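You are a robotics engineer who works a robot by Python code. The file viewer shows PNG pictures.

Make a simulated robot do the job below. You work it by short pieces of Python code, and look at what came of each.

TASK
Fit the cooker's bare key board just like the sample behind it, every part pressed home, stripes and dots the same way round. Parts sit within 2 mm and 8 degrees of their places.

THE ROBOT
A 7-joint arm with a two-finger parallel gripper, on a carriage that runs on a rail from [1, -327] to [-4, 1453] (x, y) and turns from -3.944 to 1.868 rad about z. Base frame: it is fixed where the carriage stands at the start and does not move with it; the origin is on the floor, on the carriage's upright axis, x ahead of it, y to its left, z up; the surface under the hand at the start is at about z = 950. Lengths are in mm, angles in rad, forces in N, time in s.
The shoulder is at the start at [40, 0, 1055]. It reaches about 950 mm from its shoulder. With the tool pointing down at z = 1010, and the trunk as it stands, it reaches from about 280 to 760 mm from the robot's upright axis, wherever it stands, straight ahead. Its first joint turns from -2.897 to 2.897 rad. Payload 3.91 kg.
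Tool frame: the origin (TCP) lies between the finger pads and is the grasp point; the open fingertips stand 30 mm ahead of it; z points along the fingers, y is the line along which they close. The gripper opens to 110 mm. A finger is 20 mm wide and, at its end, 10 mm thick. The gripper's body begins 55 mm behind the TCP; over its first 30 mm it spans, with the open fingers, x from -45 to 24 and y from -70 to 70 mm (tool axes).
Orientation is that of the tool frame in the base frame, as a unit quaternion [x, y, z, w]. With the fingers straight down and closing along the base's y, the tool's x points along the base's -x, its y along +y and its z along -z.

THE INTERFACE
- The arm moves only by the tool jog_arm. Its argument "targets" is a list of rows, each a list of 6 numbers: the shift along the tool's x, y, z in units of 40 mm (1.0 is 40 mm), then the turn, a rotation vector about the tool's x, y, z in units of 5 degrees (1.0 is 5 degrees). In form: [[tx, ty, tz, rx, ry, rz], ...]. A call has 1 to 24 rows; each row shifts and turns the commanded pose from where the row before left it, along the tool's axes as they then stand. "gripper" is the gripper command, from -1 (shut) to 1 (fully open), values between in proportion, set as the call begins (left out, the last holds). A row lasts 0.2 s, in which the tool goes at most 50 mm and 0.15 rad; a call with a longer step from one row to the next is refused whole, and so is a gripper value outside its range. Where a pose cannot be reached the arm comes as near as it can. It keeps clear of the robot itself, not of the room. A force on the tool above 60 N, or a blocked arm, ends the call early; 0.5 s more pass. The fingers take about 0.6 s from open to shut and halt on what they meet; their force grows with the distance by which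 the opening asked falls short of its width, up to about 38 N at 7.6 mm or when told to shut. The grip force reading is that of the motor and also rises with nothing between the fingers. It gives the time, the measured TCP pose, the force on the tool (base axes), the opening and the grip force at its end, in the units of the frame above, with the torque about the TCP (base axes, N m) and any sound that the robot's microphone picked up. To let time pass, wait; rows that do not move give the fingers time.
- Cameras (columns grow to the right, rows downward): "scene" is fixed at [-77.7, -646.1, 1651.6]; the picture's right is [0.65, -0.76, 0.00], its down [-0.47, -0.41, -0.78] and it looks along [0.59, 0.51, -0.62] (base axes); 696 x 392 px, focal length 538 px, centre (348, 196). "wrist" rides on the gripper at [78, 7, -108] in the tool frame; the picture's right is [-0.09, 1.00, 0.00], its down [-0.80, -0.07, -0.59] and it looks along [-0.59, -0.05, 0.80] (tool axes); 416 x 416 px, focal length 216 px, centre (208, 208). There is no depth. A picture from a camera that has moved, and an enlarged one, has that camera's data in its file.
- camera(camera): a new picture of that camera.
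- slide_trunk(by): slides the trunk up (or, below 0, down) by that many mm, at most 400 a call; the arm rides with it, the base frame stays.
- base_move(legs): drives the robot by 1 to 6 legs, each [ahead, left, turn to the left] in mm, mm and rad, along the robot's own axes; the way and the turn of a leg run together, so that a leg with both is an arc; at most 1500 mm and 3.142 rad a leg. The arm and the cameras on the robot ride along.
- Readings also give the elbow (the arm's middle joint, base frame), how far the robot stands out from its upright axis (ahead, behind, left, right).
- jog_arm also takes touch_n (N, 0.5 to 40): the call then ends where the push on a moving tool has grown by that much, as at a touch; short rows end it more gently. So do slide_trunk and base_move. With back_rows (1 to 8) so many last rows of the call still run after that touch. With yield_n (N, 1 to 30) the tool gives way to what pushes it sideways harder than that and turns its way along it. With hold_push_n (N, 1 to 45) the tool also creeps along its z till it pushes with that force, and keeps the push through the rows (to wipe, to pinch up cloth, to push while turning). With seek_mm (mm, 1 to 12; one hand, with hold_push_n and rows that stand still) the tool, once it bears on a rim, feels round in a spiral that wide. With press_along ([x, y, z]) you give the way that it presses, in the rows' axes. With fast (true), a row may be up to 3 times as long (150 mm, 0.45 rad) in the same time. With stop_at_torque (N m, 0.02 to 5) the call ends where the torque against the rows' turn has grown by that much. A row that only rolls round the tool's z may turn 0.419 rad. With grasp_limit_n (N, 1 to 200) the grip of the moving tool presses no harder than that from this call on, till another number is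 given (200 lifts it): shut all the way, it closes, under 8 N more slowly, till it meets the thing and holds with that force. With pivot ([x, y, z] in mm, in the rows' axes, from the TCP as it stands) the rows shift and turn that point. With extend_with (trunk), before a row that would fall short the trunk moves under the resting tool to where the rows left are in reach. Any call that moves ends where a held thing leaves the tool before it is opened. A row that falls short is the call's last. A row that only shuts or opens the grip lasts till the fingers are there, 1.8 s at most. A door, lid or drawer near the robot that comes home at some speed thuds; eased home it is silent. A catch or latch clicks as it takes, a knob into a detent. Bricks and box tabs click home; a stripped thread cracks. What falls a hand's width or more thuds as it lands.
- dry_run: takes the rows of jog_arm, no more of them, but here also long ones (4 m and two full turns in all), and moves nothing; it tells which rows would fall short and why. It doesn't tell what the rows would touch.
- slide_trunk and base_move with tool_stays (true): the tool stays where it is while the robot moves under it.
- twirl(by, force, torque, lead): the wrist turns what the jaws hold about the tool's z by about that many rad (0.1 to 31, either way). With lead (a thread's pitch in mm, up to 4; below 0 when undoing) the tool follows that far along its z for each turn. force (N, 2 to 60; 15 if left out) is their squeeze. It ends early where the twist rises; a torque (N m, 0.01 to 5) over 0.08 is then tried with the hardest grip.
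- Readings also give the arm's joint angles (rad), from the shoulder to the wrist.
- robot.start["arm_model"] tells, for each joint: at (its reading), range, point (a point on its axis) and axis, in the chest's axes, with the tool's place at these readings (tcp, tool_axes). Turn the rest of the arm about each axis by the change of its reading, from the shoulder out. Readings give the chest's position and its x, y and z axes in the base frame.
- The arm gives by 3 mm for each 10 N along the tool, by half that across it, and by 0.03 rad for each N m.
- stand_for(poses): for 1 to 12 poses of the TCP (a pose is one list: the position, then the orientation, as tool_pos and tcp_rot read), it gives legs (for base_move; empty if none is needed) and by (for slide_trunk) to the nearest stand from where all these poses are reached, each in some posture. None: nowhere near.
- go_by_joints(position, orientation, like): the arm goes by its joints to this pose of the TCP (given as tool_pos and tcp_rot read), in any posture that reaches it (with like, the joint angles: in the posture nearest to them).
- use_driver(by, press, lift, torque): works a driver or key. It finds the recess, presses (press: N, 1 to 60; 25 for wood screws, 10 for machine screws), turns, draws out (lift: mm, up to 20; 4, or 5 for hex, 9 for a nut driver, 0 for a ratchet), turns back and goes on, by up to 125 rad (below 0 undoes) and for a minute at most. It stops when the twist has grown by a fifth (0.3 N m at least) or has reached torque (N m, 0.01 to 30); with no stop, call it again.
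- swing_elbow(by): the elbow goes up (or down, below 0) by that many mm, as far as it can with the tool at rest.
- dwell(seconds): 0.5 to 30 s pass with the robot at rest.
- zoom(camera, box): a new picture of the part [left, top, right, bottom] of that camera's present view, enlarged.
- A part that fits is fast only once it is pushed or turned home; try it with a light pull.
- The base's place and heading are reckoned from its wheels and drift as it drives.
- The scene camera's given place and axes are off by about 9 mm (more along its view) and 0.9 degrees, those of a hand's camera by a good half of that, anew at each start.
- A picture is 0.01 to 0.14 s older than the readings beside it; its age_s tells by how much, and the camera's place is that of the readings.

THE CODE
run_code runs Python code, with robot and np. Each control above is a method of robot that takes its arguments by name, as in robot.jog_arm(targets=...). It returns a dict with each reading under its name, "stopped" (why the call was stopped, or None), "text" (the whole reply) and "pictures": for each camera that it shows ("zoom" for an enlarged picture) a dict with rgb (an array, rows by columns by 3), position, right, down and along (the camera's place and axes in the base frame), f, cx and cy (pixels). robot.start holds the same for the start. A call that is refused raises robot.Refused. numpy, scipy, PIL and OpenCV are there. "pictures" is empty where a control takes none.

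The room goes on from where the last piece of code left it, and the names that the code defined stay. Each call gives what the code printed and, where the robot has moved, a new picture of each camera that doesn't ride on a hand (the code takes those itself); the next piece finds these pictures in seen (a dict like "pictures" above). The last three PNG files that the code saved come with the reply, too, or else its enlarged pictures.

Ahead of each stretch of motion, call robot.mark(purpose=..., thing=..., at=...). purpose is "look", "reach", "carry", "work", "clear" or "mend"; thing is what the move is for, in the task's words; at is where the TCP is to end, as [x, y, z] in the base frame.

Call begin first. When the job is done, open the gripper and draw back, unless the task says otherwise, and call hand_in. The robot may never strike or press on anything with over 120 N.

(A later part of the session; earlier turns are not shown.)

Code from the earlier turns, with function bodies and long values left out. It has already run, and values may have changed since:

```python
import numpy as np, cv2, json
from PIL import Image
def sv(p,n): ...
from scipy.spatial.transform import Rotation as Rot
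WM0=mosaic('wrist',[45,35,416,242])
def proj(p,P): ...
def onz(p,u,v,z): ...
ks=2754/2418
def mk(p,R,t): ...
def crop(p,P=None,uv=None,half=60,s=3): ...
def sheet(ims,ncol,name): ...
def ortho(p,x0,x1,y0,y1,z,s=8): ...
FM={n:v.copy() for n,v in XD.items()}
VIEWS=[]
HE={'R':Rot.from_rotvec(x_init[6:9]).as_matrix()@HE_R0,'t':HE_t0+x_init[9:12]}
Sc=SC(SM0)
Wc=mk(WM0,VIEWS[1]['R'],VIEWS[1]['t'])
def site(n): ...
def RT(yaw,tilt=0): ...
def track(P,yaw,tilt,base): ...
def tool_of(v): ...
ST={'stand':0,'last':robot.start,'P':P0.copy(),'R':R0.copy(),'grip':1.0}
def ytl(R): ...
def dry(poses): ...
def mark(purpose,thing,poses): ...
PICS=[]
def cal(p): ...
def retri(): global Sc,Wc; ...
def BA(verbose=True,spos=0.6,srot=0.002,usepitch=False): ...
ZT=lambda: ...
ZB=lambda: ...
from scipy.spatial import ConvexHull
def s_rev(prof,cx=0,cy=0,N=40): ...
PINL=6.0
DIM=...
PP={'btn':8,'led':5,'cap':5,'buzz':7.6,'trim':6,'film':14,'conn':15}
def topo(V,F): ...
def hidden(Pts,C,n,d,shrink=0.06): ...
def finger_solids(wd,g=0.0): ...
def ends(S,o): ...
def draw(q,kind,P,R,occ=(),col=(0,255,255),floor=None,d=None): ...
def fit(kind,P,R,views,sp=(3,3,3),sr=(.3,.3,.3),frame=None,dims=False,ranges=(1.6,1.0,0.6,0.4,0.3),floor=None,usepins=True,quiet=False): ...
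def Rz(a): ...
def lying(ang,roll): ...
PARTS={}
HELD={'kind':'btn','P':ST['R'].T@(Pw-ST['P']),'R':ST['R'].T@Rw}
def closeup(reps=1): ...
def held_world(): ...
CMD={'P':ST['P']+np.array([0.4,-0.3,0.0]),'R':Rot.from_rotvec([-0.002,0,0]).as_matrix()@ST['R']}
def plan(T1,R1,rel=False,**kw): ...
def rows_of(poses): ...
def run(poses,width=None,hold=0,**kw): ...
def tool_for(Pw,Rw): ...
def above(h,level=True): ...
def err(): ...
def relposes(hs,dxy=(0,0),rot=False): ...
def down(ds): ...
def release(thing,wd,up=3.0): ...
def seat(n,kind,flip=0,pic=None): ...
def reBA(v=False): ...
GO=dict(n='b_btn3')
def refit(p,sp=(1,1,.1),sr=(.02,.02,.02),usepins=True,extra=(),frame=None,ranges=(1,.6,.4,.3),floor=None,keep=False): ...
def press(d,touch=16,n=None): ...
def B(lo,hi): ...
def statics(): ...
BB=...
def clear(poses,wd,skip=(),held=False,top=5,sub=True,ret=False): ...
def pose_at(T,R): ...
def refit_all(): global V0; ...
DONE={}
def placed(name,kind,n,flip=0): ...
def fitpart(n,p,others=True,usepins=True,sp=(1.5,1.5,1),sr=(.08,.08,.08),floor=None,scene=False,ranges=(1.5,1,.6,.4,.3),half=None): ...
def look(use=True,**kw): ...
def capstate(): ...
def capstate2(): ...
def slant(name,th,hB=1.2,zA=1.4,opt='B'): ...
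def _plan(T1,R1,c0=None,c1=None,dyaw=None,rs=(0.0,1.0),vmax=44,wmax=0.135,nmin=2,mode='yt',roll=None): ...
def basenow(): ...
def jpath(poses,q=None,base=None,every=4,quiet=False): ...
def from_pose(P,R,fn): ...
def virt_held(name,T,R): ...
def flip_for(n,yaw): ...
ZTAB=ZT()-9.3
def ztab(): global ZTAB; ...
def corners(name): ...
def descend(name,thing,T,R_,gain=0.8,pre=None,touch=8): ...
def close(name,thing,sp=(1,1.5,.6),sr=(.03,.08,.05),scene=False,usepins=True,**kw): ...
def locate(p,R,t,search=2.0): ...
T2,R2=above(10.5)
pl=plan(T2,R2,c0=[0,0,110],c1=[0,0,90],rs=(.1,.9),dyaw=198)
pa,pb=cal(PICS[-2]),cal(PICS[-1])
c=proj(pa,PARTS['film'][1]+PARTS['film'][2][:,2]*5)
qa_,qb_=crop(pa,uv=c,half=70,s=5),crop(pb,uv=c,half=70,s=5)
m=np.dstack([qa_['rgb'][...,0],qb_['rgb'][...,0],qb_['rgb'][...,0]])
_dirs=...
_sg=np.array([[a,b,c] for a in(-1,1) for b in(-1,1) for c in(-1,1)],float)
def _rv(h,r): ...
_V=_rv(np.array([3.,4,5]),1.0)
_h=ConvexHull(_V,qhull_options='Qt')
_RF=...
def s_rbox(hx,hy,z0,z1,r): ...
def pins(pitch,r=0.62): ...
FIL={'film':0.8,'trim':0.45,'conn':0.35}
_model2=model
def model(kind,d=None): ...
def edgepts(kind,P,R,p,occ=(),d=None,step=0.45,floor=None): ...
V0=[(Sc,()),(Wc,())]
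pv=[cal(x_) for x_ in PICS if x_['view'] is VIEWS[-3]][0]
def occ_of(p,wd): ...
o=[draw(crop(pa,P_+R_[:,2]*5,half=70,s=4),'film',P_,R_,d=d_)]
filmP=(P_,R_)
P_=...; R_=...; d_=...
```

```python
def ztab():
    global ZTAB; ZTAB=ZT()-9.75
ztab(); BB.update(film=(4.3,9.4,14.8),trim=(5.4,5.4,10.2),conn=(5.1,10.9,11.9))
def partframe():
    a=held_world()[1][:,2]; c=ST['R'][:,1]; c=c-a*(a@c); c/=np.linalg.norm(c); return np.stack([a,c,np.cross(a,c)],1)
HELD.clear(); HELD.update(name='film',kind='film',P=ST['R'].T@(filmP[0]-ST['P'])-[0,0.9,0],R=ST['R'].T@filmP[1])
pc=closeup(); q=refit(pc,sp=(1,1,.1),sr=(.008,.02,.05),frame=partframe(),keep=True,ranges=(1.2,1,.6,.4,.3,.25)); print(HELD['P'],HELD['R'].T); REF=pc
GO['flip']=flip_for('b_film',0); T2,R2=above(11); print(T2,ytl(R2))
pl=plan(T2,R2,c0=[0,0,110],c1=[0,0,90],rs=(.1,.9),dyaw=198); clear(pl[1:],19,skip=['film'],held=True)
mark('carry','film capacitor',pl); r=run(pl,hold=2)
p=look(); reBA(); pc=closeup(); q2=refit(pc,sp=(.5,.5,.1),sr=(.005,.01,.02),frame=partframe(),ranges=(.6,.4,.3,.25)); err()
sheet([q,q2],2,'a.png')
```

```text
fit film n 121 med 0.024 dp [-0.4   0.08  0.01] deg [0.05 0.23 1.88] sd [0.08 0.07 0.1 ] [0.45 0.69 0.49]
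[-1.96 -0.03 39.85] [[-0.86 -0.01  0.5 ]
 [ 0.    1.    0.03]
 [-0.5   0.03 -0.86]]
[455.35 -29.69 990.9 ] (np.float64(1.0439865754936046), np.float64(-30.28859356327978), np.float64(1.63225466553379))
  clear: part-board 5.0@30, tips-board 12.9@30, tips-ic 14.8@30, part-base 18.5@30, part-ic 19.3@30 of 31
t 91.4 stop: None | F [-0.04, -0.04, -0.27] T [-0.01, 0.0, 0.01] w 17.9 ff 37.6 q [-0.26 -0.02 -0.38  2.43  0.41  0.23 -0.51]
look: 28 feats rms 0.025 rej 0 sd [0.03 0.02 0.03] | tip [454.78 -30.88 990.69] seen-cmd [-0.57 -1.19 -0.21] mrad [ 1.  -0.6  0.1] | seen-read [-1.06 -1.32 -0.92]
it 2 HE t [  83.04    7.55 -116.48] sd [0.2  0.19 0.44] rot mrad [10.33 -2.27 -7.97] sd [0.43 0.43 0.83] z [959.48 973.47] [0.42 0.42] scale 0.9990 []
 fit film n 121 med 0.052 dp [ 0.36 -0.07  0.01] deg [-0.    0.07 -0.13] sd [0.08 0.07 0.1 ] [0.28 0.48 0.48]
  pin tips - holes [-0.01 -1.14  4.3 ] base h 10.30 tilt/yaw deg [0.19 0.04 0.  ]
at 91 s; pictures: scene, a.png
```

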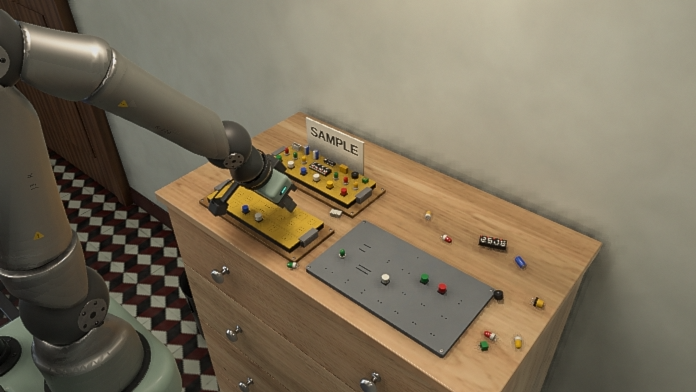

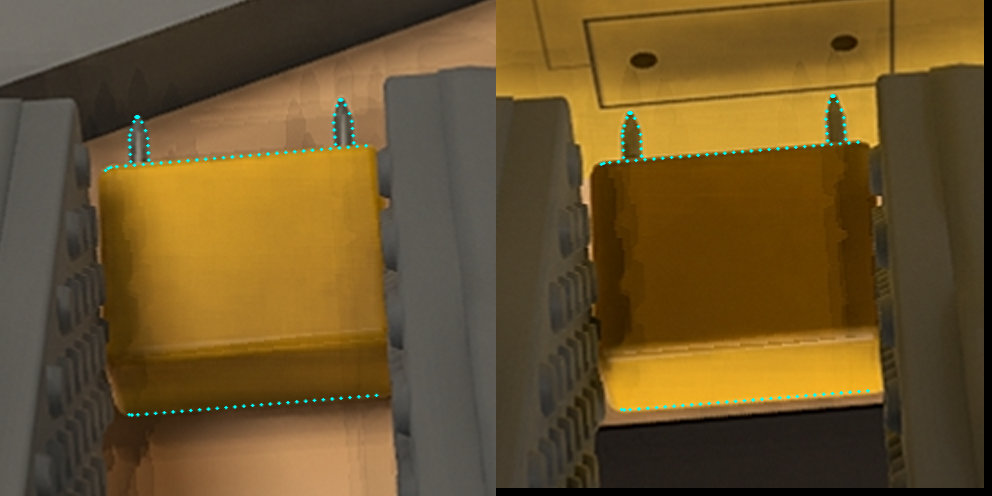

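```python
HELD['P0']=HELD['P0']+np.array([0.10,-0.04,-1.05])
def reBA(v=False):
    a=tool_of(VIEWS[-1]); h0=(HE['R'].copy(),HE['t'].copy()); F0_=np.array(list(FM.values())); BA(verbose=v); retri(); b=tool_of(VIEWS[-1]); F1=np.array(list(FM.values()))
    dR=b[1]@a[1].T
    for S_ in(ST,CMD): S_['P']=S_['P']+b[0]-a[0]; S_['R']=dR@S_['R']
    M=HE['R']@h0[0].T
    for kp,kr in(('P','R'),('P0','R0')):
        if kp in HELD: HELD[kp]=HE['t']+M@(HELD[kp]-h0[1]); HELD[kr]=M@HELD[kr]
    c0,c1=F0_.mean(0),F1.mean(0); W=Rot.align_vectors(F1-c1,F0_-c0)[0].as_matrix(); s=np.linalg.norm(F1-c1)/np.linalg.norm(F0_-c0)
    for n in PARTS: PARTS[n]=[PARTS[n][0],c1+s*W@(PARTS[n][1]-c0),W@PARTS[n][2]]
    ztab()
ztab()
for n,s_ in DONE.items(): PARTS[n][1]=site(s_)-[0,0,0.9*(n=='ic')]
SHIFT=np.array([0,0,0.4]); PARTS['trim'][1]=PARTS['trim'][1]+[0,0,.7]; PARTS['conn'][1]=PARTS['conn'][1]+[0,0,.7]
keep=PARTS.pop('film'); refit_all(); PARTS['film']=keep
for n,v in PARTS.items():
    if n not in DONE: print(n,v[1]-[0,0,ZTAB],v[2][:,2],v[2][:,1])
q2=refit(closeup(),sp=(.5,.5,.05),sr=(.005,.01,.02),frame=partframe(),ranges=(.6,.4,.3,.25),keep=True); err()
def step(h,gain=0.8,rot=False,hold=2,sp=(.5,.5,.05),sr=(.005,.01,.02),**kw):
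    e=held_world()[0]-held_world()[1][:,2]*PINL-site(GO['n'])
    pl=relposes([h],dxy=e[:2]*(1-gain),rot=rot); mark('carry',GO['thing'],pl); r=run(pl,hold=hold,**kw)
    p=look(); q=refit(closeup(),sp=sp,sr=sr,frame=partframe(),ranges=(.6,.4,.3,.25)); err(); return q
q=step(7.0); sv(q,'a.png')
```

```text
conn [521.24 -94.85   5.27] [ 0.93  0.36 -0.03] [-0.36  0.93 -0.  ]
ledG [ 371.8  -133.35    5.5 ] [-0.48  0.87 -0.07] [-0.87 -0.47  0.17]
ledY1 [ 633.32 -242.16    5.99] [ 0.9   0.42 -0.09] [-0.4   0.9   0.16]
ledR1 [ 605.35 -297.76    5.69] [-0.05 -1.   -0.07] [ 0.98 -0.03 -0.2 ]
capL [ 641.45 -432.66    5.45] [-0.55 -0.84 -0.02] [-0.   -0.02  1.  ]
ledR2 [ 458.4  -483.71    5.71] [ 0.    1.   -0.08] [-1.   -0.   -0.05]
trim [ 431.   -476.07    5.45] [ 0.76 -0.65 -0.02] [0.65 0.76 0.01]
ledY2 [ 480.71 -512.95    5.59] [-0.88 -0.47 -0.05] [-0.25  0.38  0.89]
btnR [ 483.22 -371.05    9.94] [-0.01  0.    1.  ] [-1.   -0.01 -0.01]
ledT [ 438.76 -186.2     9.76] [ 0. -0.  1.] [-0.03  1.    0.  ]
disp [ 645.19 -378.91    5.56] [0.08 0.03 1.  ] [ 0.38 -0.93  0.  ]
buzz [ 536.1  -450.07    6.68] [0.06 0.29 0.96] [ 0.13  0.95 -0.29]
btnY [ 565.6  -500.4     7.19] [ 0.15 -0.99 -0.01] [ 0.99  0.15 -0.03]
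btnW2 [ 438.92 -284.32   10.05] [-0.02 -0.01  1.  ] [-1.   -0.01 -0.02]
btnG [ 483.1  -335.24    9.89] [-0.01 -0.    1.  ] [-1.   -0.01 -0.01]
film [ 365.74 -386.78    3.41] [-0.96  0.28  0.09] [-0.28 -0.96 -0.02]
 fit film n 123 med 0.051 dp [-0.08  0.02  0.  ] deg [-0.    0.07 -0.21] sd [0.06 0.06 0.05] [0.28 0.49 0.46]
  pin tips - holes [-0.62 -1.12  4.72] base h 10.72 tilt/yaw deg [0.27 0.05 0.01]
t 92.1 stop: None | F [-0.16, 0.51, 0.7] T [0.02, -0.02, -0.05] w 17.9 ff 37.5 q [-0.26 -0.01 -0.38  2.43  0.44  0.22 -0.54]
look: 28 feats rms 0.020 rej 0 sd [0.02 0.02 0.03] | tip [456.18 -30.27 987.  ] seen-cmd [-0.08 -1.38 -0.38] mrad [ 1.  -0.8 -2.4] | seen-read [ 0.04 -1.18  0.08]
 fit film n 122 med 0.043 dp [ 0.02 -0.    0.  ] deg [-0.   -0.07 -0.16] sd [0.05 0.07 0.05] [0.28 0.48 0.44]
  pin tips - holes [ 0.26 -0.66  0.81] base h 6.81 tilt/yaw deg [ 0.45 -0.03 -0.14]
at 92 s; pictures: scene, a.png
```

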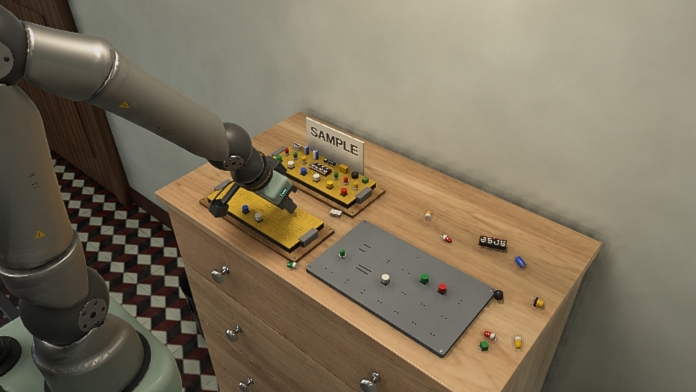

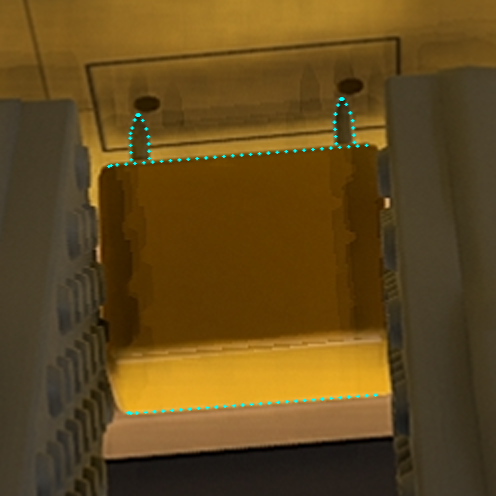

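```python
def insert(dxy=(0,0),h1=2.2,touch=6.5,lead=True):
    h0=held_world()[0][2]-ZB(); hs=list(np.linspace(h0,h1,int(np.ceil((h0-h1)/0.9))+1)[1:])
    if lead: hs=[h0-0.3]+hs
    pl=relposes(hs,dxy=dxy); mark('work',GO['thing'],pl); r=run(pl,touch_n=touch); return r
def check(sp=(.5,.5,.1),sr=(.005,.05,.02),**kw):
    p=look(use=False); q=refit(closeup(),sp=sp,sr=sr,floor=ZB(),frame=partframe(),**kw); err(); return q
r=insert(dxy=(-0.1,0.05)); sv(check(),'a.png')
```

```text
t 94.1 stop: stopped in row 7: the force on the tool changed by as much as was asked; the commanded pose now lies on the row's line, as far along as the tool got | F [-0.1, 0.4, 0.9] T [0.0, -0.03, -0.08] w 17.9 ff 38.3 q [-0.26 -0.01 -0.38  2.44  0.47  0.2  -0.56]
   > stopped in row 7: the force on the tool changed by as much as was asked; the commanded pose now lies on the row's line, as far along as the tool got
look: 28 feats rms 0.020 rej 0 sd [0.02 0.02 0.03] | tip [456.03 -29.68 985.25] seen-cmd [-0.05 -0.32 -0.61] mrad [0.  1.5 0.4] | seen-read [-0.01 -0.33 -0.59]
 fit film n 102 med 0.028 dp [0.07 0.09 0.  ] deg [ 0.   -0.02 -0.11] sd [0.15 0.07 0.1 ] [0.28 2.21 0.46]
  pin tips - holes [ 0.2  -0.01 -0.84] base h 5.16 tilt/yaw deg [ 0.43 -0.42 -0.44]
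at 94 s; pictures: scene, a.png
```

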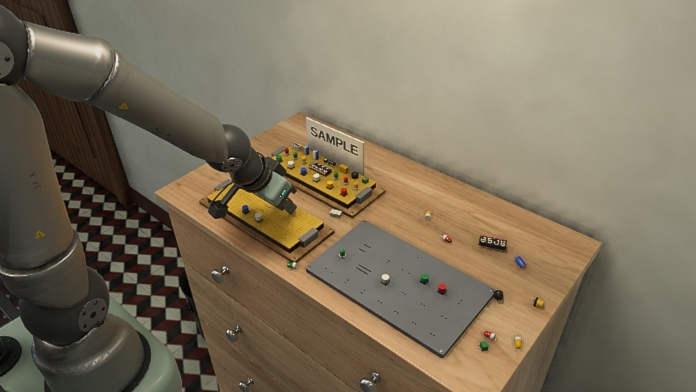

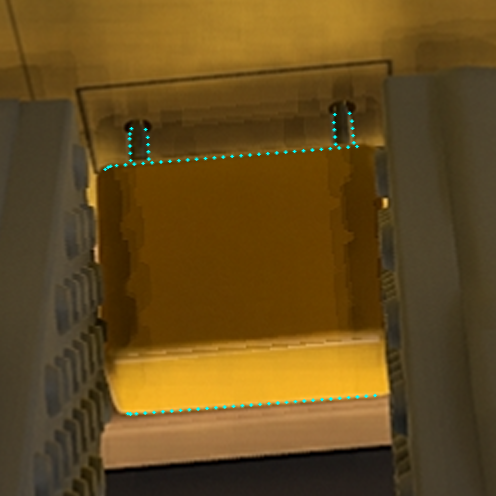

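```python
pc=closeup(reps=3); o=[]
for n in('b_filmb','b_filma'):
    q=crop(pc,FM[n],half=22,s=12); q['rgb']=np.clip(q['rgb'].astype(float)*1.9,0,255).astype(np.uint8); o.append(q['rgb'].copy())
    for a in np.linspace(0,6.28,30): u,v=proj(q,FM[n]+0.92*np.array([np.cos(a),np.sin(a),0])); cv2.circle(q['rgb'],(int(u),int(v)),2,(255,0,255),-1)
    o.append(draw(q,'film',*held_world()))
sheet(o[:2]+o[2:],2,'a.png')
```

```text
at 94 s; pictures: a.png
```

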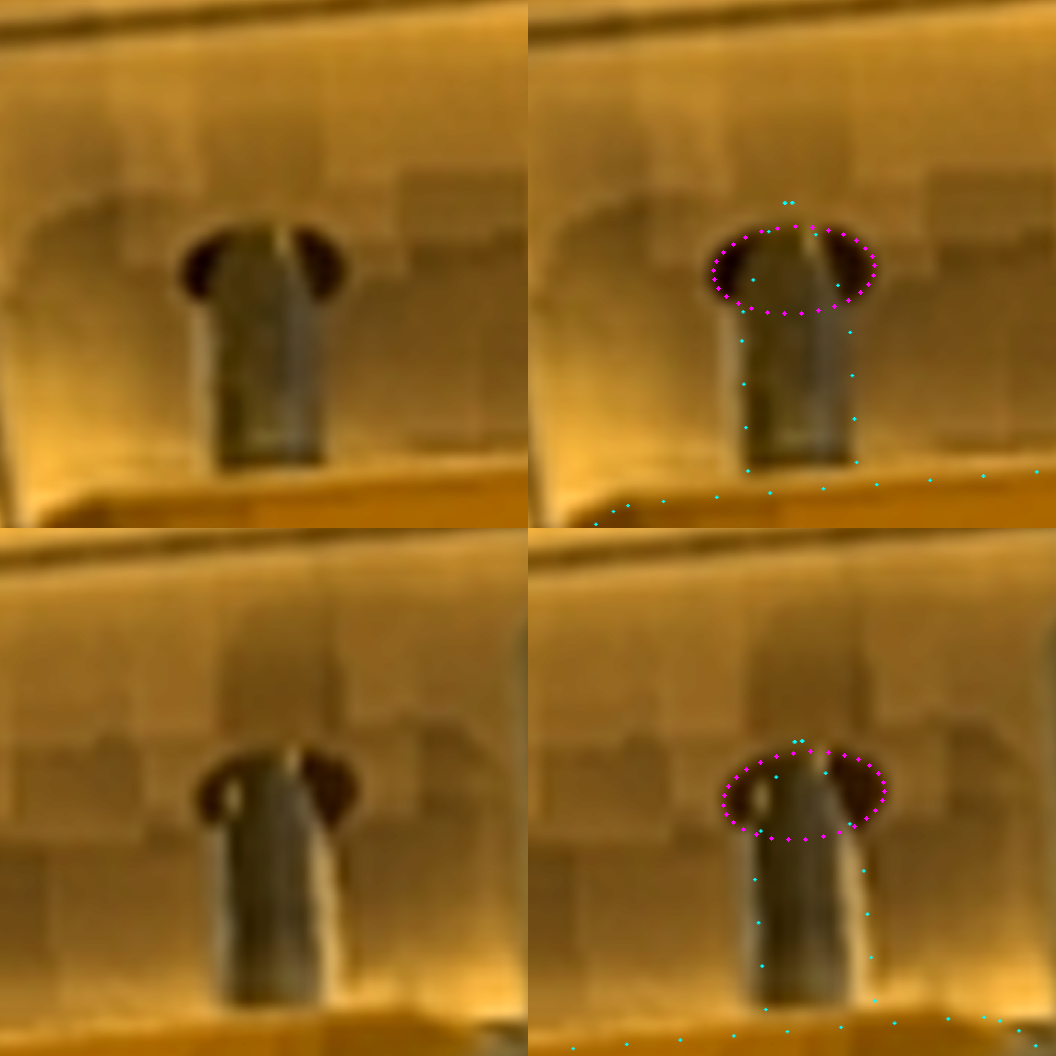

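```python
pl=relposes([4.4,3.4,2.4,1.4,0.4,-0.6],dxy=(0.1,0)); mark('work',GO['thing'],pl); r=run(pl,touch_n=12,hold=2); sv(check(),'a.png')
```

```text
t 95.8 stop: None | F [0.12, -0.29, 7.17] T [-0.03, -0.16, -0.13] w 17.9 ff 38.2 q [-0.26  0.   -0.38  2.44  0.51  0.18 -0.61]
   > heard: snap
look: 28 feats rms 0.017 rej 0 sd [0.02 0.02 0.03] | tip [455.99 -29.49 981.17] seen-cmd [0.06 0.18 1.68] mrad [-6.3 -2.   3.6] | seen-read [0.1  0.47 0.1 ]
 fit film n 78 med 0.028 dp [ 0.13  0.01 -0.  ] deg [-0.01  0.14 -0.39] sd [0.17 0.34 0.1 ] [0.28 2.59 0.49]
  pin tips - holes [ 0.17  0.07 -4.86] base h 1.14 tilt/yaw deg [ 0.34 -0.38 -0.25]
at 96 s; pictures: scene, a.png
```

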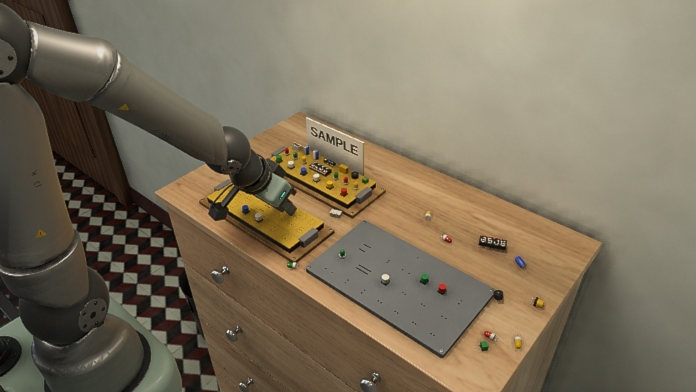

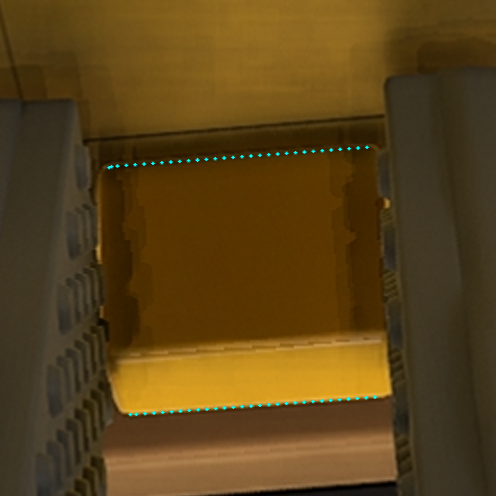

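```python
r=press(2.6,touch=10); sv(check(),'a.png')
```

```text
t 96.8 stop: None | F [0.34, -0.02, 9.94] T [-0.03, -0.19, -0.17] w 17.9 ff 38.3 q [-0.26  0.   -0.38  2.45  0.53  0.18 -0.63]
look: 28 feats rms 0.021 rej 0 sd [0.02 0.02 0.03] | tip [455.98 -29.45 980.14] seen-cmd [0.06 0.22 3.25] mrad [-6.9 -4.3  4. ] | seen-read [ 0.43 -0.98 -1.05]
 fit film n 77 med 0.031 dp [0.14 0.   0.01] deg [-0.01 -0.35 -0.3 ] sd [0.18 0.37 0.1 ] [0.28 2.61 0.48]
  pin tips - holes [ 0.24  0.1  -5.86] base h 0.14 tilt/yaw deg [ 0.24 -1.   -0.23]
at 97 s; pictures: scene, a.png
```

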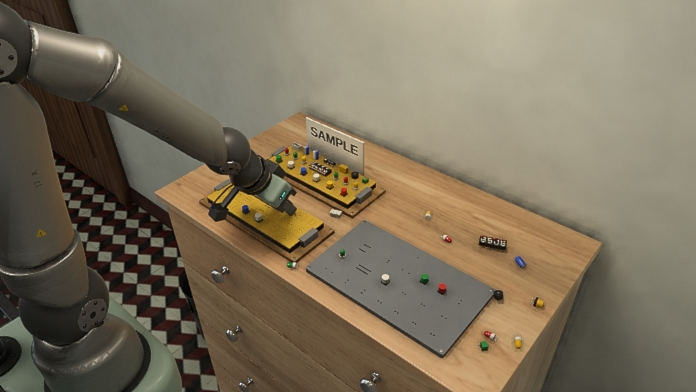

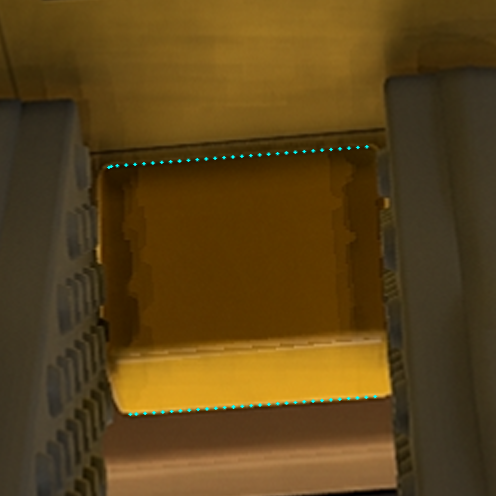

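```python
placed('film','film','b_film',GO['flip'])
SB4=site('b_btn4').copy()
p0=mk(WM0,VIEWS[1]['R'],VIEWS[1]['t']); print('wall foot',[onz(p0,u,v,0).round() for u,v in((120,700),(220,690),(120,728),(220,722))])
print('wall foot scene',[onz(Sc,u*ks,v*ks,0).round() for u,v in((20,575),(140,660),(20,500),(120,570))])
o1=ortho(Wc,340,410,-175,-95,ZT()+.3,8); o2=ortho(Wc,490,570,-140,-60,ZT()+.3,7)
for im,(x1,y1,s) in((o1,(410,-95,8)),(o2,(570,-60,7))):
    for v in range(0,100,10):
        cv2.line(im,(0,v*s),(8,v*s),(0,255,255),1); cv2.putText(im,str(x1-v),(10,v*s+5),0,.4,(0,255,255)); cv2.line(im,(v*s,0),(v*s,8),(0,255,255),1); cv2.putText(im,str(y1-v),(v*s-12,20),0,.4,(0,255,255))
sheet([o1,o2],2,'a.png')
for n,th,opt,wd in(('conn',30,'A',26),('ledG',55,'B',14),('ledR2',58,'B',14),('trim',68,'B',15),('capL',63,'B',18),('ledR1',58,'B',16),('ledY2',58,'B',16),('btnY',60,'B',19),('ledY1',20,'A',16)):
    T,R_=slant(n,th,opt=opt); print(n,np.round(ytl(R_)),end=''); clear([pose_at(T,R_)],wd,skip=[n],top=4)
```

```text
wall foot [array([  808., -1268.,     0.]), array([  805., -1152.,     0.]), array([  840., -1284.,    -0.]), array([  841., -1168.,     0.])]
wall foot scene [array([ 784., 1364.,    0.]), array([ 785., 1182.,    0.]), array([ 847., 1459.,    0.]), array([ 846., 1299.,    0.])]
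conn [-159.  -32.   -0.]  clear: tips-sbase -8.8@0, tips-sboard -5.6@0, fing-sboard -0.9@0, fing-sfront -0.2@0 of 1
ledG [119.  59.  -0.]  clear: tips-base -8.7@0, tips-table 1.3@0, fing-base 2.4@0, tips-board 5.3@0 of 1
ledR2 [90. 62.  0.]  clear: body-btnR -5.6@0, body-tray -1.0@0, tips-trim 0.9@0, tips-table 1.3@0 of 1
trim [-40.  69.   0.]  clear: tips-ledR2 -4.6@0, body-table -2.0@0, fing-ledR2 1.2@0, tips-table 1.3@0 of 1
capL [-123.   64.    0.]  clear: body-btnY -5.4@0, tips-table 1.3@0, body-table 6.3@0, fing-table 10.5@0 of 1
ledR1 [-93.  62.   0.]  clear: tips-table 1.3@0, fing-disp 7.5@0, body-table 9.8@0, body-disp 10.5@0 of 1
ledY2 [-152.   61.    0.]  clear: tips-table 1.3@0, tips-ledR2 11.5@0, fing-table 11.9@0, body-table 12.1@0 of 1
btnY [-81.  61.   0.]  clear: tips-table 1.3@0, fing-table 12.0@0, body-table 56.4@0 of 1
ledY1 [-155.  -25.    0.]  clear: cam-wall -7.1@0, tips-table 1.3@0, wrist-wall 3.6@0, fing-table 24.5@0 of 1
at 97 s; pictures: a.png
```

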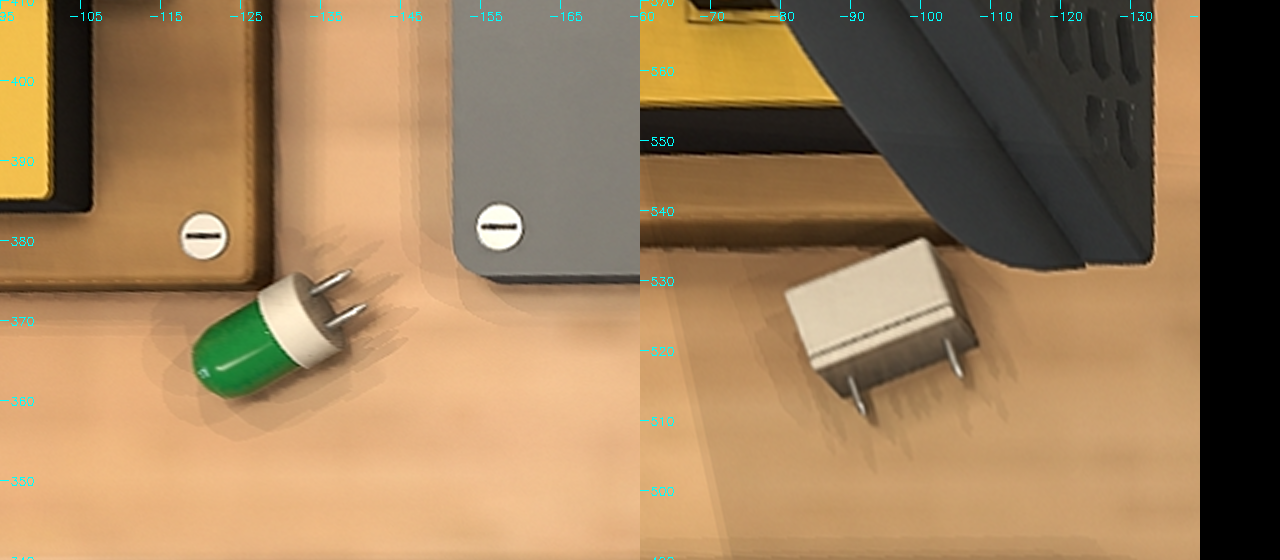

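```python
_statics=statics
def statics():
    O=_statics(); zt=ZT(); O['table']=B((341,-531,800),(788,265,zt-9.75)); O['base']=B((374.8,-127.8,900),(484,153,zt+.3)); O['sbase']=B((537.8,-127.8,900),(650,153,zt+.3)); O['tray']=B((376,-440,900),(546.5,-151.5,zt)); O['wall']=B((799,-2000,0),(1500,2000,3000)); return O
k,P_,R_=PARTS['conn']; ya=np.degrees(np.arctan2(R_[1,2],R_[0,2])); a=np.array([np.cos(np.radians(ya)),np.sin(np.radians(ya)),0])
for hc in(-3,-4,-5): 
    T=P_+a*hc; T[2]=ZTAB+2; print(hc,end=''); clear([pose_at(T,RT(ya))],27,skip=['conn'],top=3)
release('film capacitor',27,up=3.0)
T=P_+a*-4; T[2]=ZTAB+18
pl=plan(T,RT(ya),c0=[-15,0,55],c1=[0,0,55],rs=(.15,.9)); clear(pl,29,skip=['film'])
mark('reach','white connector',pl); r=run(pl,width=28,hold=2)
p=look(); reBA(); p=cal(p)
o=fitpart('conn',p,sr=(.02,.02,.05),half=30); o.append(seat('b_film','film')); sheet(o,2,'a.png')
```

```text
-3  clear: tips-sbase 1.5@0, tips-table 2.0@0, fing-sboard 11.2@0 of 1
-4  clear: tips-table 2.0@0, tips-sbase 2.4@0, fing-sboard 12.1@0 of 1
-5  clear: tips-table 2.0@0, tips-sbase 3.3@0, fing-sboard 13.0@0 of 1
t 97.3 stop: None | F [0.0, 1.3, 1.1] T [0.01, 0.02, -0.04] w 26.6 ff 0.1 q [-0.26  0.   -0.38  2.44  0.49  0.19 -0.58]
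  clear: tips-sbase 8.2@7, tips-conn 8.3@7, tips-sboard 13.9@7, tips-board 16.8@0, tips-base 17.2@7 of 8
t 99.6 stop: None | F [0.32, 0.28, -0.11] T [0.02, 0.0, -0.01] w 27.9 ff 0.0 q [-0.13  0.42 -0.4   1.83  0.2   0.94 -0.74]
look: 13 feats rms 0.031 rej 0 sd [0.18 0.09 0.03] | tip [517.89 -94.84 967.  ] seen-cmd [ 0.37  1.47 -0.73] mrad [-0.8  9.9  7. ] | seen-read [-0.02 -0.51  0.1 ]
it 3 HE t [  83.11    7.51 -116.51] sd [0.19 0.18 0.41] rot mrad [10.37 -2.35 -8.13] sd [0.41 0.41 0.79] z [959.49 973.48] [0.4 0.4] scale 0.9992 []
 fit conn n 724 med 0.072 dp [ 0.01  0.08 -0.11] deg [-0.1  -0.51 -0.36] sd [0.05 0.04 0.09] [0.33 0.43 0.21]
   conn [521.22 -94.67 954.89] axis [ 0.93  0.36 -0.02] pinline [-0.36  0.93 -0.01]
 fit film n 184 med 0.057 dp [ 0.01 -0.01 -0.2 ] deg [-0.62  0.46 -0.93] sd [0.11 0.12 0.16] [0.6  0.56 0.46]
at 100 s; pictures: scene, a.png
```

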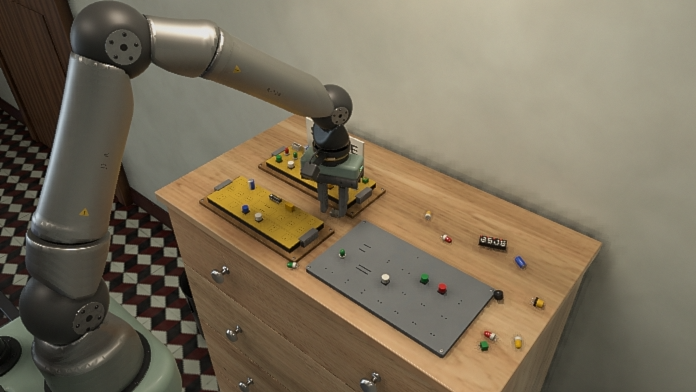

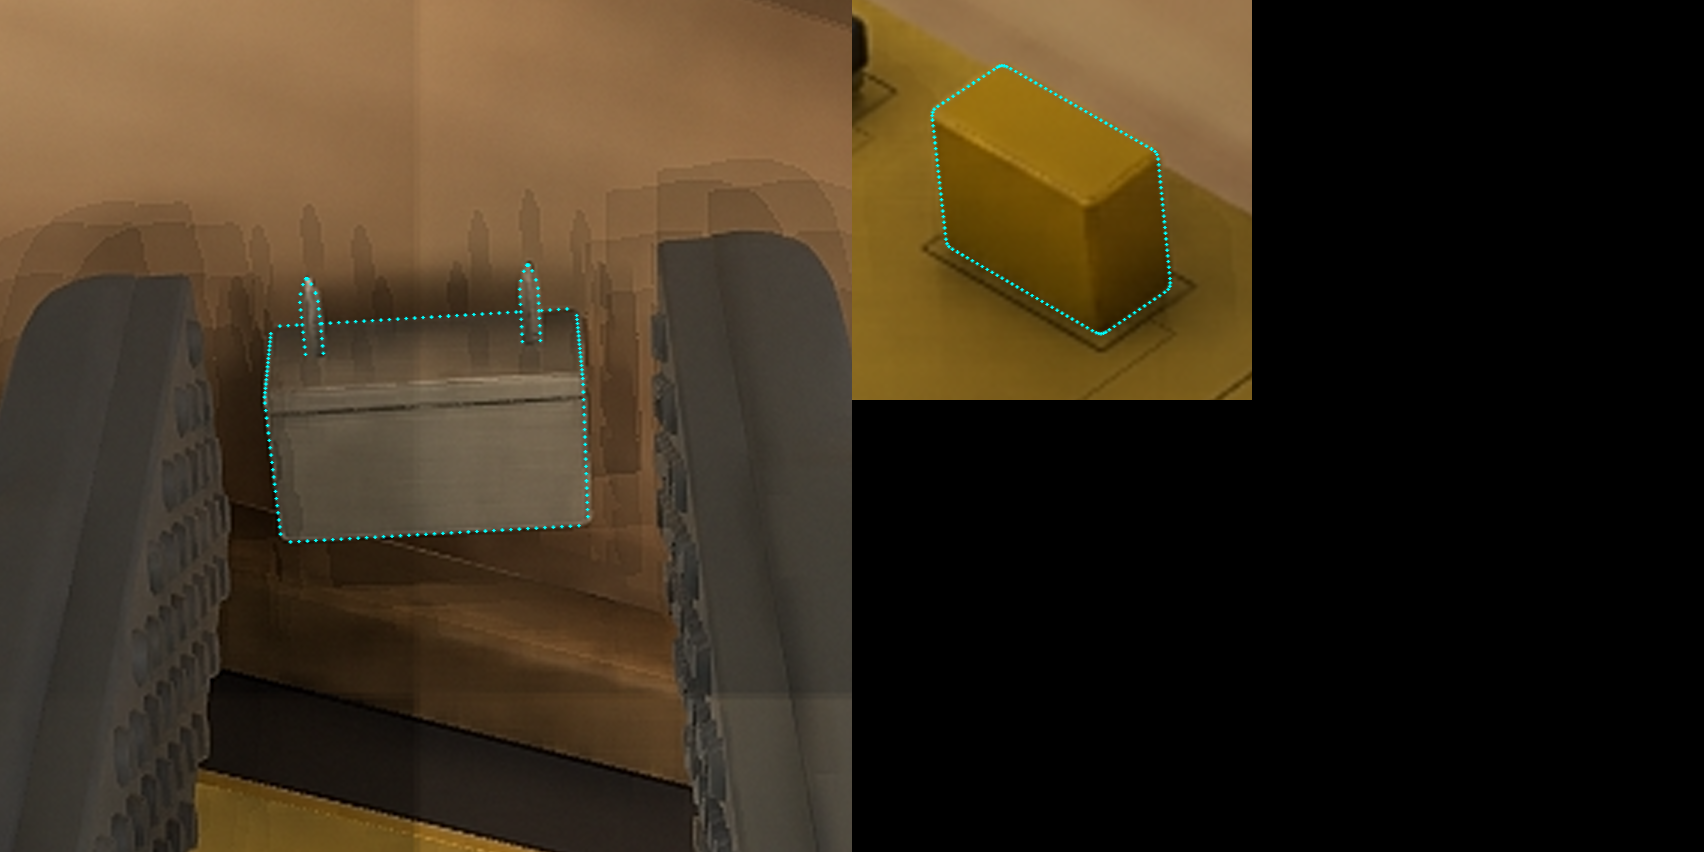

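```python
k,P_,R_=PARTS['conn']; ya=np.degrees(np.arctan2(R_[1,2],R_[0,2])); a=np.array([np.cos(np.radians(ya)),np.sin(np.radians(ya)),0])
T=P_+a*-4; T[2]=ZTAB+2.6
p=descend('conn','white connector',T,RT(ya),gain=0.6)
o=close('conn','white connector',sp=(1,1,.1),sr=(.01,.02,.05)); sheet(o,1,'a.png')
def slant(name,th,hB=1.2,zA=1.4,opt='B',z0=None):
    k,P,R=PARTS[name][:3]; a=R[:,2]; u=np.array([0,0,1.])-a*a[2]; u/=np.linalg.norm(u); t=np.radians(th)
    z=-(a*np.sin(t)+u*np.cos(t)); xu=-a*np.cos(t)+u*np.sin(t)
    hA=hB+20*np.cos(t); A=P+a*hA; A=A+u*((ZTAB if z0 is None else z0)+zA-A[2])/u[2]
    x=xu if opt=='B' else -xu
    return A+10*xu,np.stack([x,np.cross(z,x),z],1)
keep=list(PARTS['conn'])
for pos,ang in(((522,-185),-75),((520,-180),-90),((515,-180),-60)):
    PARTS['conn']=['conn',np.r_[pos,ZT()+5.08],lying(ang,0)]; T,R_=slant('conn',62,z0=ZT()); print(pos,ang,end=''); clear([pose_at(T,R_)],30,skip=['conn']); q,e,pts=track(T-30*R_[:,2],ang,62,basenow()); print(q,e)
PARTS['conn']=keep
```

```text
clear: tips-sbase 2.4@1.5, tips-table 2.9@4, fing-sboard 13.0@4 of 5
t 101.2 stop: None | F [0.09, -0.1, -0.27] T [-0.01, 0.0, 0.0] w 27.9 ff 0.1 q [-0.13  0.44 -0.4   1.85  0.2   0.9  -0.74]
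look: 13 feats rms 0.010 rej 0 sd [0.14 0.07 0.02] | tip [517.1  -95.5  952.24] seen-cmd [-0.21  1.32 -0.45] mrad [-7.7  6.3  3.6] | seen-read [-0.81  0.34  0.14]
   low corner 2.41 over table, board-side corner h -14.09, sideways -0.77
t 102.2 stop: None | F [-0.16, 0.06, 0.18] T [0.04, 0.01, 0.0] w 21.3 ff 37.1 q [-0.13  0.44 -0.4   1.85  0.2   0.9  -0.74]
look: 13 feats rms 0.012 rej 0 sd [0.14 0.07 0.02] | tip [517.09 -95.52 952.22] seen-cmd [-0.18  1.03 -0.38] mrad [-6.2  5.1  2.8] | seen-read [-0.82  0.31  0.22]
 fit conn n 150 med 0.028 dp [ 0.08 -0.18  0.  ] deg [-0.03 -0.13 -0.18] sd [0.08 0.07 0.1 ] [0.55 0.65 0.5 ]
 held at [-4.22 -0.05 27.3 ] axis [-1.   -0.01  0.01] pinline [-0.01  1.    0.  ]
   low corner 2.39 over table, board-side corner h -14.19, sideways -0.10
(522, -185) -75  clear: tips-tray 1.4@0, body-tray 9.5@0, tips-table 11.2@0, fing-tray 11.4@0, body-table 19.3@0 of 1
[0.84 1.02 0.41 1.14 0.39 1.83 0.78] 2.649935794753122e-13
(520, -180) -90  clear: tips-tray 1.4@0, body-tray 9.5@0, tips-table 11.2@0, fing-tray 11.4@0, body-btnW2 14.4@0 of 1
[0.86 0.88 0.28 1.37 0.61 1.63 0.77] 2.0124188339019674e-13
(515, -180) -60  clear: tips-tray 1.4@0, body-tray 9.5@0, tips-table 11.2@0, fing-tray 11.4@0, body-table 19.3@0 of 1
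[0.77 1.09 0.46 0.99 0.23 2.   0.7 ] 4.653411315479125e-13
at 102 s; pictures: scene, a.png
```

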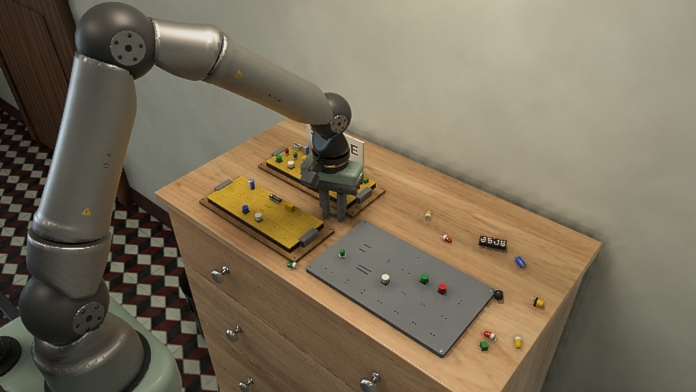

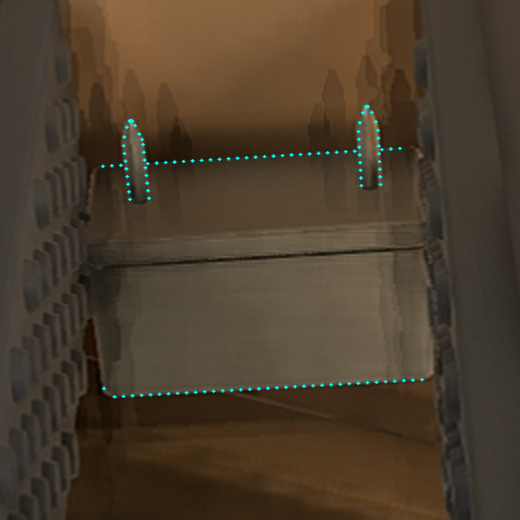

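```python
def laydown(name,thing,pos,ang,z0,half,lift=45,dyaw=None):
    Pw,Rw=held_world(); a0=np.degrees(np.arctan2(Rw[1,2],Rw[0,2])); Rn=Rz(ang-a0)@Rw
    T,R_=tool_for(np.r_[pos,z0+half+3.5],Rn)
    pl=plan(T,R_,c0=[0,0,lift],c1=[0,0,lift-10],rs=(.15,.9),dyaw=dyaw); clear(pl[1:],ST['last']['gripper_width'],skip=[name],held=True)
    mark('carry',thing,pl); r=run(pl,hold=2); p=look(); h=held_world()[0][2]-z0-half; print('  gap',h)
    pl=down(np.linspace(0,h+0.3,5)[1:]); mark('carry',thing,pl); r=run(pl,touch_n=4,hold=1); p=look(use=False); print('  gap',held_world()[0][2]-z0-half)
    PARTS[name]=[HELD['kind'],*held_world()]
laydown('conn','white connector',(520,-180),-88,ZT(),5.08)
sv(refit(closeup(),sp=(1,1,.2)),'a.png')
```

```text
clear: part-tray 3.2@15, tips-tray 5.7@15, part-table 13.0@15, part-sboard 13.3@0, tips-table 15.5@15 of 16
t 106.5 stop: None | F [-0.18, -0.08, -0.14] T [-0.01, -0.02, 0.0] w 21.3 ff 37.9 q [-0.25  0.58 -0.82  1.74  0.49  1.04  0.78]
look: 7 feats rms 0.010 rej 0 sd [0.08 0.1  0.08] | tip [ 520.03 -175.37  965.99] seen-cmd [0.17 0.39 0.59] mrad [ 2.7  1.6 -2.6] | seen-read [ 0.23 -0.41  1.28]
  gap 4.074077868972877
t 107.6 stop: None | F [-0.3, 0.9, 3.2] T [-0.02, -0.04, -0.02] w 21.3 ff 37.9 q [-0.25  0.59 -0.81  1.75  0.5   1.03  0.78]
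look: 7 feats rms 0.014 rej 0 sd [0.08 0.1  0.08] | tip [ 520.02 -175.26  962.3 ] seen-cmd [0.13 0.42 1.16] mrad [ 1.1  2.  -0.6] | seen-read [-0.55  0.43  0.1 ]
  gap 0.3940175814815756
 fit conn n 149 med 0.044 dp [ 0.13 -0.02 -0.04] deg [ 0.03 -0.91  0.  ] sd [0.13 0.07 0.19] [0.93 0.75 0.63]
at 108 s; pictures: scene, a.png
```

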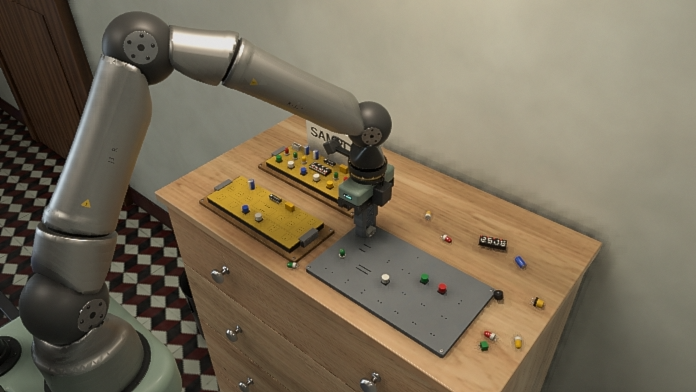

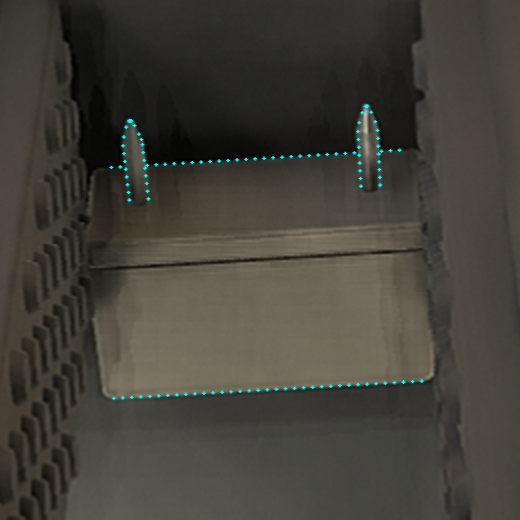

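```python
release('white connector',29,up=1.2)
PARTS['conn'][1][2]=ZT()+5.1
T,R_=slant('conn',63,hB=1.3,z0=ZT())
pl=plan(T+[0,0,3],R_,c0=[0,0,14],c1=[0,0,6]); clear(pl,29,skip=['conn']); jpath(pl,quiet=True)
mark('reach','white connector',pl); r=run(pl,hold=2)
p=look(); 
o=fitpart('conn',p,others=False,scene=True,sp=(1,1,.15),sr=(.01,.01,.05)); sheet(o,2,'a.png')
def corners(name,z0=None):
    k,P,R=PARTS[name][:3]; a=R[:,2]; z0=ST.get('z0') or ZTAB
    C=[ST['P']+ST['R']@[x_,0,30] for x_ in(-10,10)]; lo=min(C,key=lambda c:c[2]); hb=min((c-P)@a for c in C)
    mid=P+a*BB[k][2]*0.6; print('   low corner %.2f over surface, board-side corner h %.2f, sideways %.2f'%(lo[2]-z0,hb,(mid-ST['P'])@ST['R'][:,1]))
ST['z0']=ZT(); corners('conn')
```

```text
t 108.3 stop: None | F [-0.1, 0.1, -0.2] T [-0.01, 0.03, 0.01] w 29.3 ff 0.0 q [-0.25  0.59 -0.81  1.75  0.5   1.03  0.78]
  clear: tips-tray 3.9@0, body-tray 9.2@10, fing-tray 13.5@10, tips-table 13.7@0, body-btnW2 15.1@10 of 11
   rows 11, least margin 0.26 at j6 row 10, max err 0.0, joint travel 1.0
t 111.0 stop: None | F [0.04, -0.26, -0.01] T [0.01, 0.01, 0.0] w 29.3 ff 0.0 q [ 0.51  0.92 -0.29  1.32  0.92  1.89  0.56]
look: 31 feats rms 0.023 rej 0 sd [0.04 0.02 0.04] | tip [ 521.15 -185.6   972.12] seen-cmd [ 0.79 -0.16 -0.76] mrad [1.5 6.2 4.5] | seen-read [-0.54 -0.07 -0.1 ]
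 fit conn n 262 med 0.050 dp [-0.28 -0.05  0.  ] deg [-0.31  0.33  1.12] sd [0.05 0.07 0.1 ] [0.48 0.38 0.3 ]
   conn [ 519.88 -179.55  964.59] axis [ 0.05 -1.   -0.01] pinline [ 1.    0.05 -0.02]
   low corner 3.63 over surface, board-side corner h 1.52, sideways -0.88
at 111 s; pictures: scene, a.png
```

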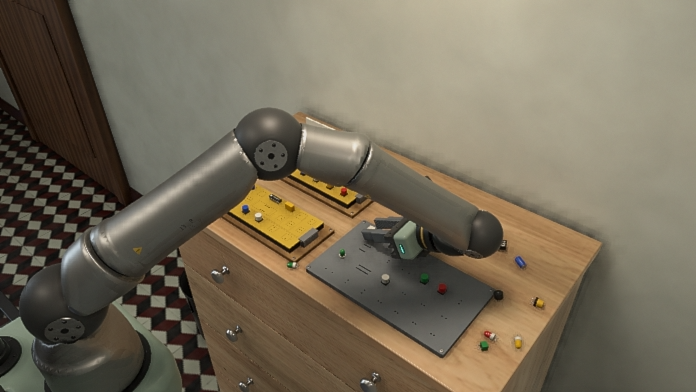

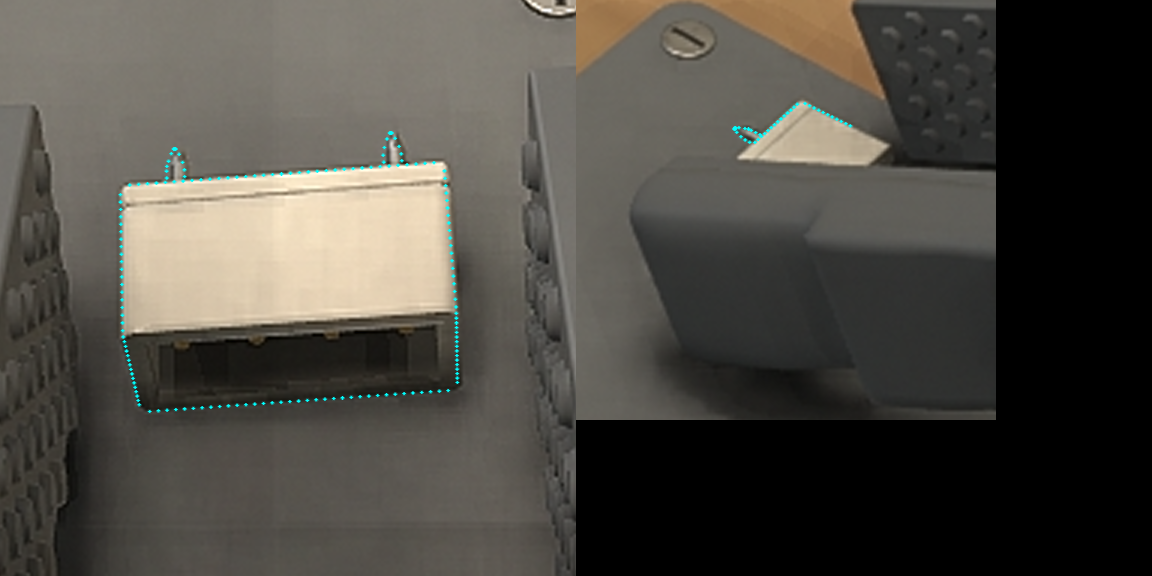

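```python
T,R_=slant('conn',63,hB=1.3,zA=1.5,z0=ZT()); p=descend('conn','white connector',T,R_,gain=0.9)
o=close('conn','white connector',sp=(1,1,.1),sr=(.008,.015,.05))
ST['z0']=None
def carry(n,yaw,h=11,lift=90,drop=70,dyaw=None,flip=None,rs=(.12,.9),go=True,c0=(0,0),c1=(0,0),sp=(.5,.5,.05),sr=(.005,.01,.02)):
    GO['n']=n; GO['flip']=flip_for(n,yaw) if flip is None else flip; T2,R2=above(h); print('  to',T2,np.round(ytl(R2),1)); w_=ST['last']['gripper_width']
    clear([pose_at(*above(0))],w_+7,skip=[HELD['name']],top=4)
    pl=plan(T2,R2,c0=[c0[0],c0[1],lift],c1=[c1[0],c1[1],drop],rs=rs,dyaw=dyaw); jpath(pl,quiet=True); l=clear(pl[1:],w_,skip=[HELD['name']],held=True,ret=True); print('  path:',[(k[0]+'-'+k[1],round(v[0],1),v[1]) for k,v in l])
    d=robot.dry_run(targets=rows_of(pl if len(pl)<=24 else pl[::-1][::2][::-1]))['text']
    if l[0][1][0]<2 or 'every row is in reach' not in d or not go: print('NOT RUN',d); return None
    mark('carry',GO['thing'],pl); r=run(pl,hold=2)
    p=look(); reBA(); q=refit(closeup(),sp=sp,sr=sr,frame=partframe(),ranges=(.8,.6,.4,.3,.25)); err(); return q
q=carry('b_conn',0,lift=70); sheet(o+([q] if q else []),2,'a.png')
```

```text
clear: tips-tray 2.0@1, body-tray 7.3@1, fing-tray 11.3@1 of 2
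t 112.0 stop: None | F [-0.15, 0.11, -0.05] T [0.0, 0.0, -0.03] w 29.3 ff 0.0 q [ 0.55  0.92 -0.22  1.32  0.87  1.86  0.57]
look: 31 feats rms 0.019 rej 0 sd [0.04 0.02 0.04] | tip [ 520.05 -185.74  969.81] seen-cmd [ 0.42 -0.39 -0.7 ] mrad [ 1.5  3.  -0.7] | seen-read [-0.7  -0.93 -0.48]
   low corner 1.34 over surface, board-side corner h 1.59, sideways 0.18
t 113.0 stop: None | F [-0.12, 0.1, 0.26] T [0.01, -0.03, -0.04] w 20.9 ff 37.7 q [ 0.55  0.92 -0.22  1.32  0.87  1.86  0.57]
look: 31 feats rms 0.026 rej 0 sd [0.04 0.02 0.04] | tip [ 520.09 -185.66  969.8 ] seen-cmd [ 0.38 -0.24 -0.57] mrad [ 1.1  2.4 -0.6] | seen-read [-0.65 -0.85 -0.48]
 fit conn n 116 med 0.028 dp [-0.11  0.05  0.01] deg [-0.01 -0.25 -0.22] sd [0.08 0.09 0.1 ] [0.45 0.72 0.48]
 held at [-1.93  0.14 37.87] axis [-0.45 -0.   -0.89] pinline [-0.01  1.    0.  ]
   low corner 1.33 over surface, board-side corner h 1.68, sideways 0.12
  to [456.07 113.4  990.64] [  1.  -26.7  -0.2]
  clear: tips-clampL -0.6@0, tips-board 1.6@0, tips-capT 1.6@0, fing-capT 13.7@0 of 1
   rows 20, least margin 0.18 at j6 row 0, max err 0.0, joint travel 1.9
  path: [('tips-capT', np.float64(3.9), 17.5), ('part-board', np.float64(5.0), 18.0), ('part-capT', np.float64(6.6), 16.5), ('part-clampL', np.float64(10.1), 18.0), ('tips-clampL', np.float64(10.4), 18.0)]
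t 117.5 stop: None | F [0.23, 0.56, -0.24] T [-0.03, 0.01, 0.01] w 20.9 ff 38.6 q [-0.35  0.04  0.    2.34 -0.44  0.36  0.71]
look: 17 feats rms 0.022 rej 0 sd [0.05 0.04 0.07] | tip [454.65 112.98 990.92] seen-cmd [-1.42 -0.41  0.27] mrad [0.2 2.4 0.1] | seen-read [-1.25  0.63  0.56]
it 5 HE t [  83.06    7.67 -116.82] sd [0.16 0.16 0.31] rot mrad [10.53 -2.37 -7.38] sd [0.37 0.37 0.65] z [959.7  973.69] [0.29 0.29] scale 0.9993 []
 fit conn n 125 med 0.025 dp [ 0.07 -0.05  0.  ] deg [-0.    0.1  -0.08] sd [0.05 0.08 0.05] [0.28 0.47 0.38]
  pin tips - holes [-1.47 -0.45  5.34] base h 11.34 tilt/yaw deg [0.08 0.23 0.  ]
at 118 s; pictures: scene, a.png
```

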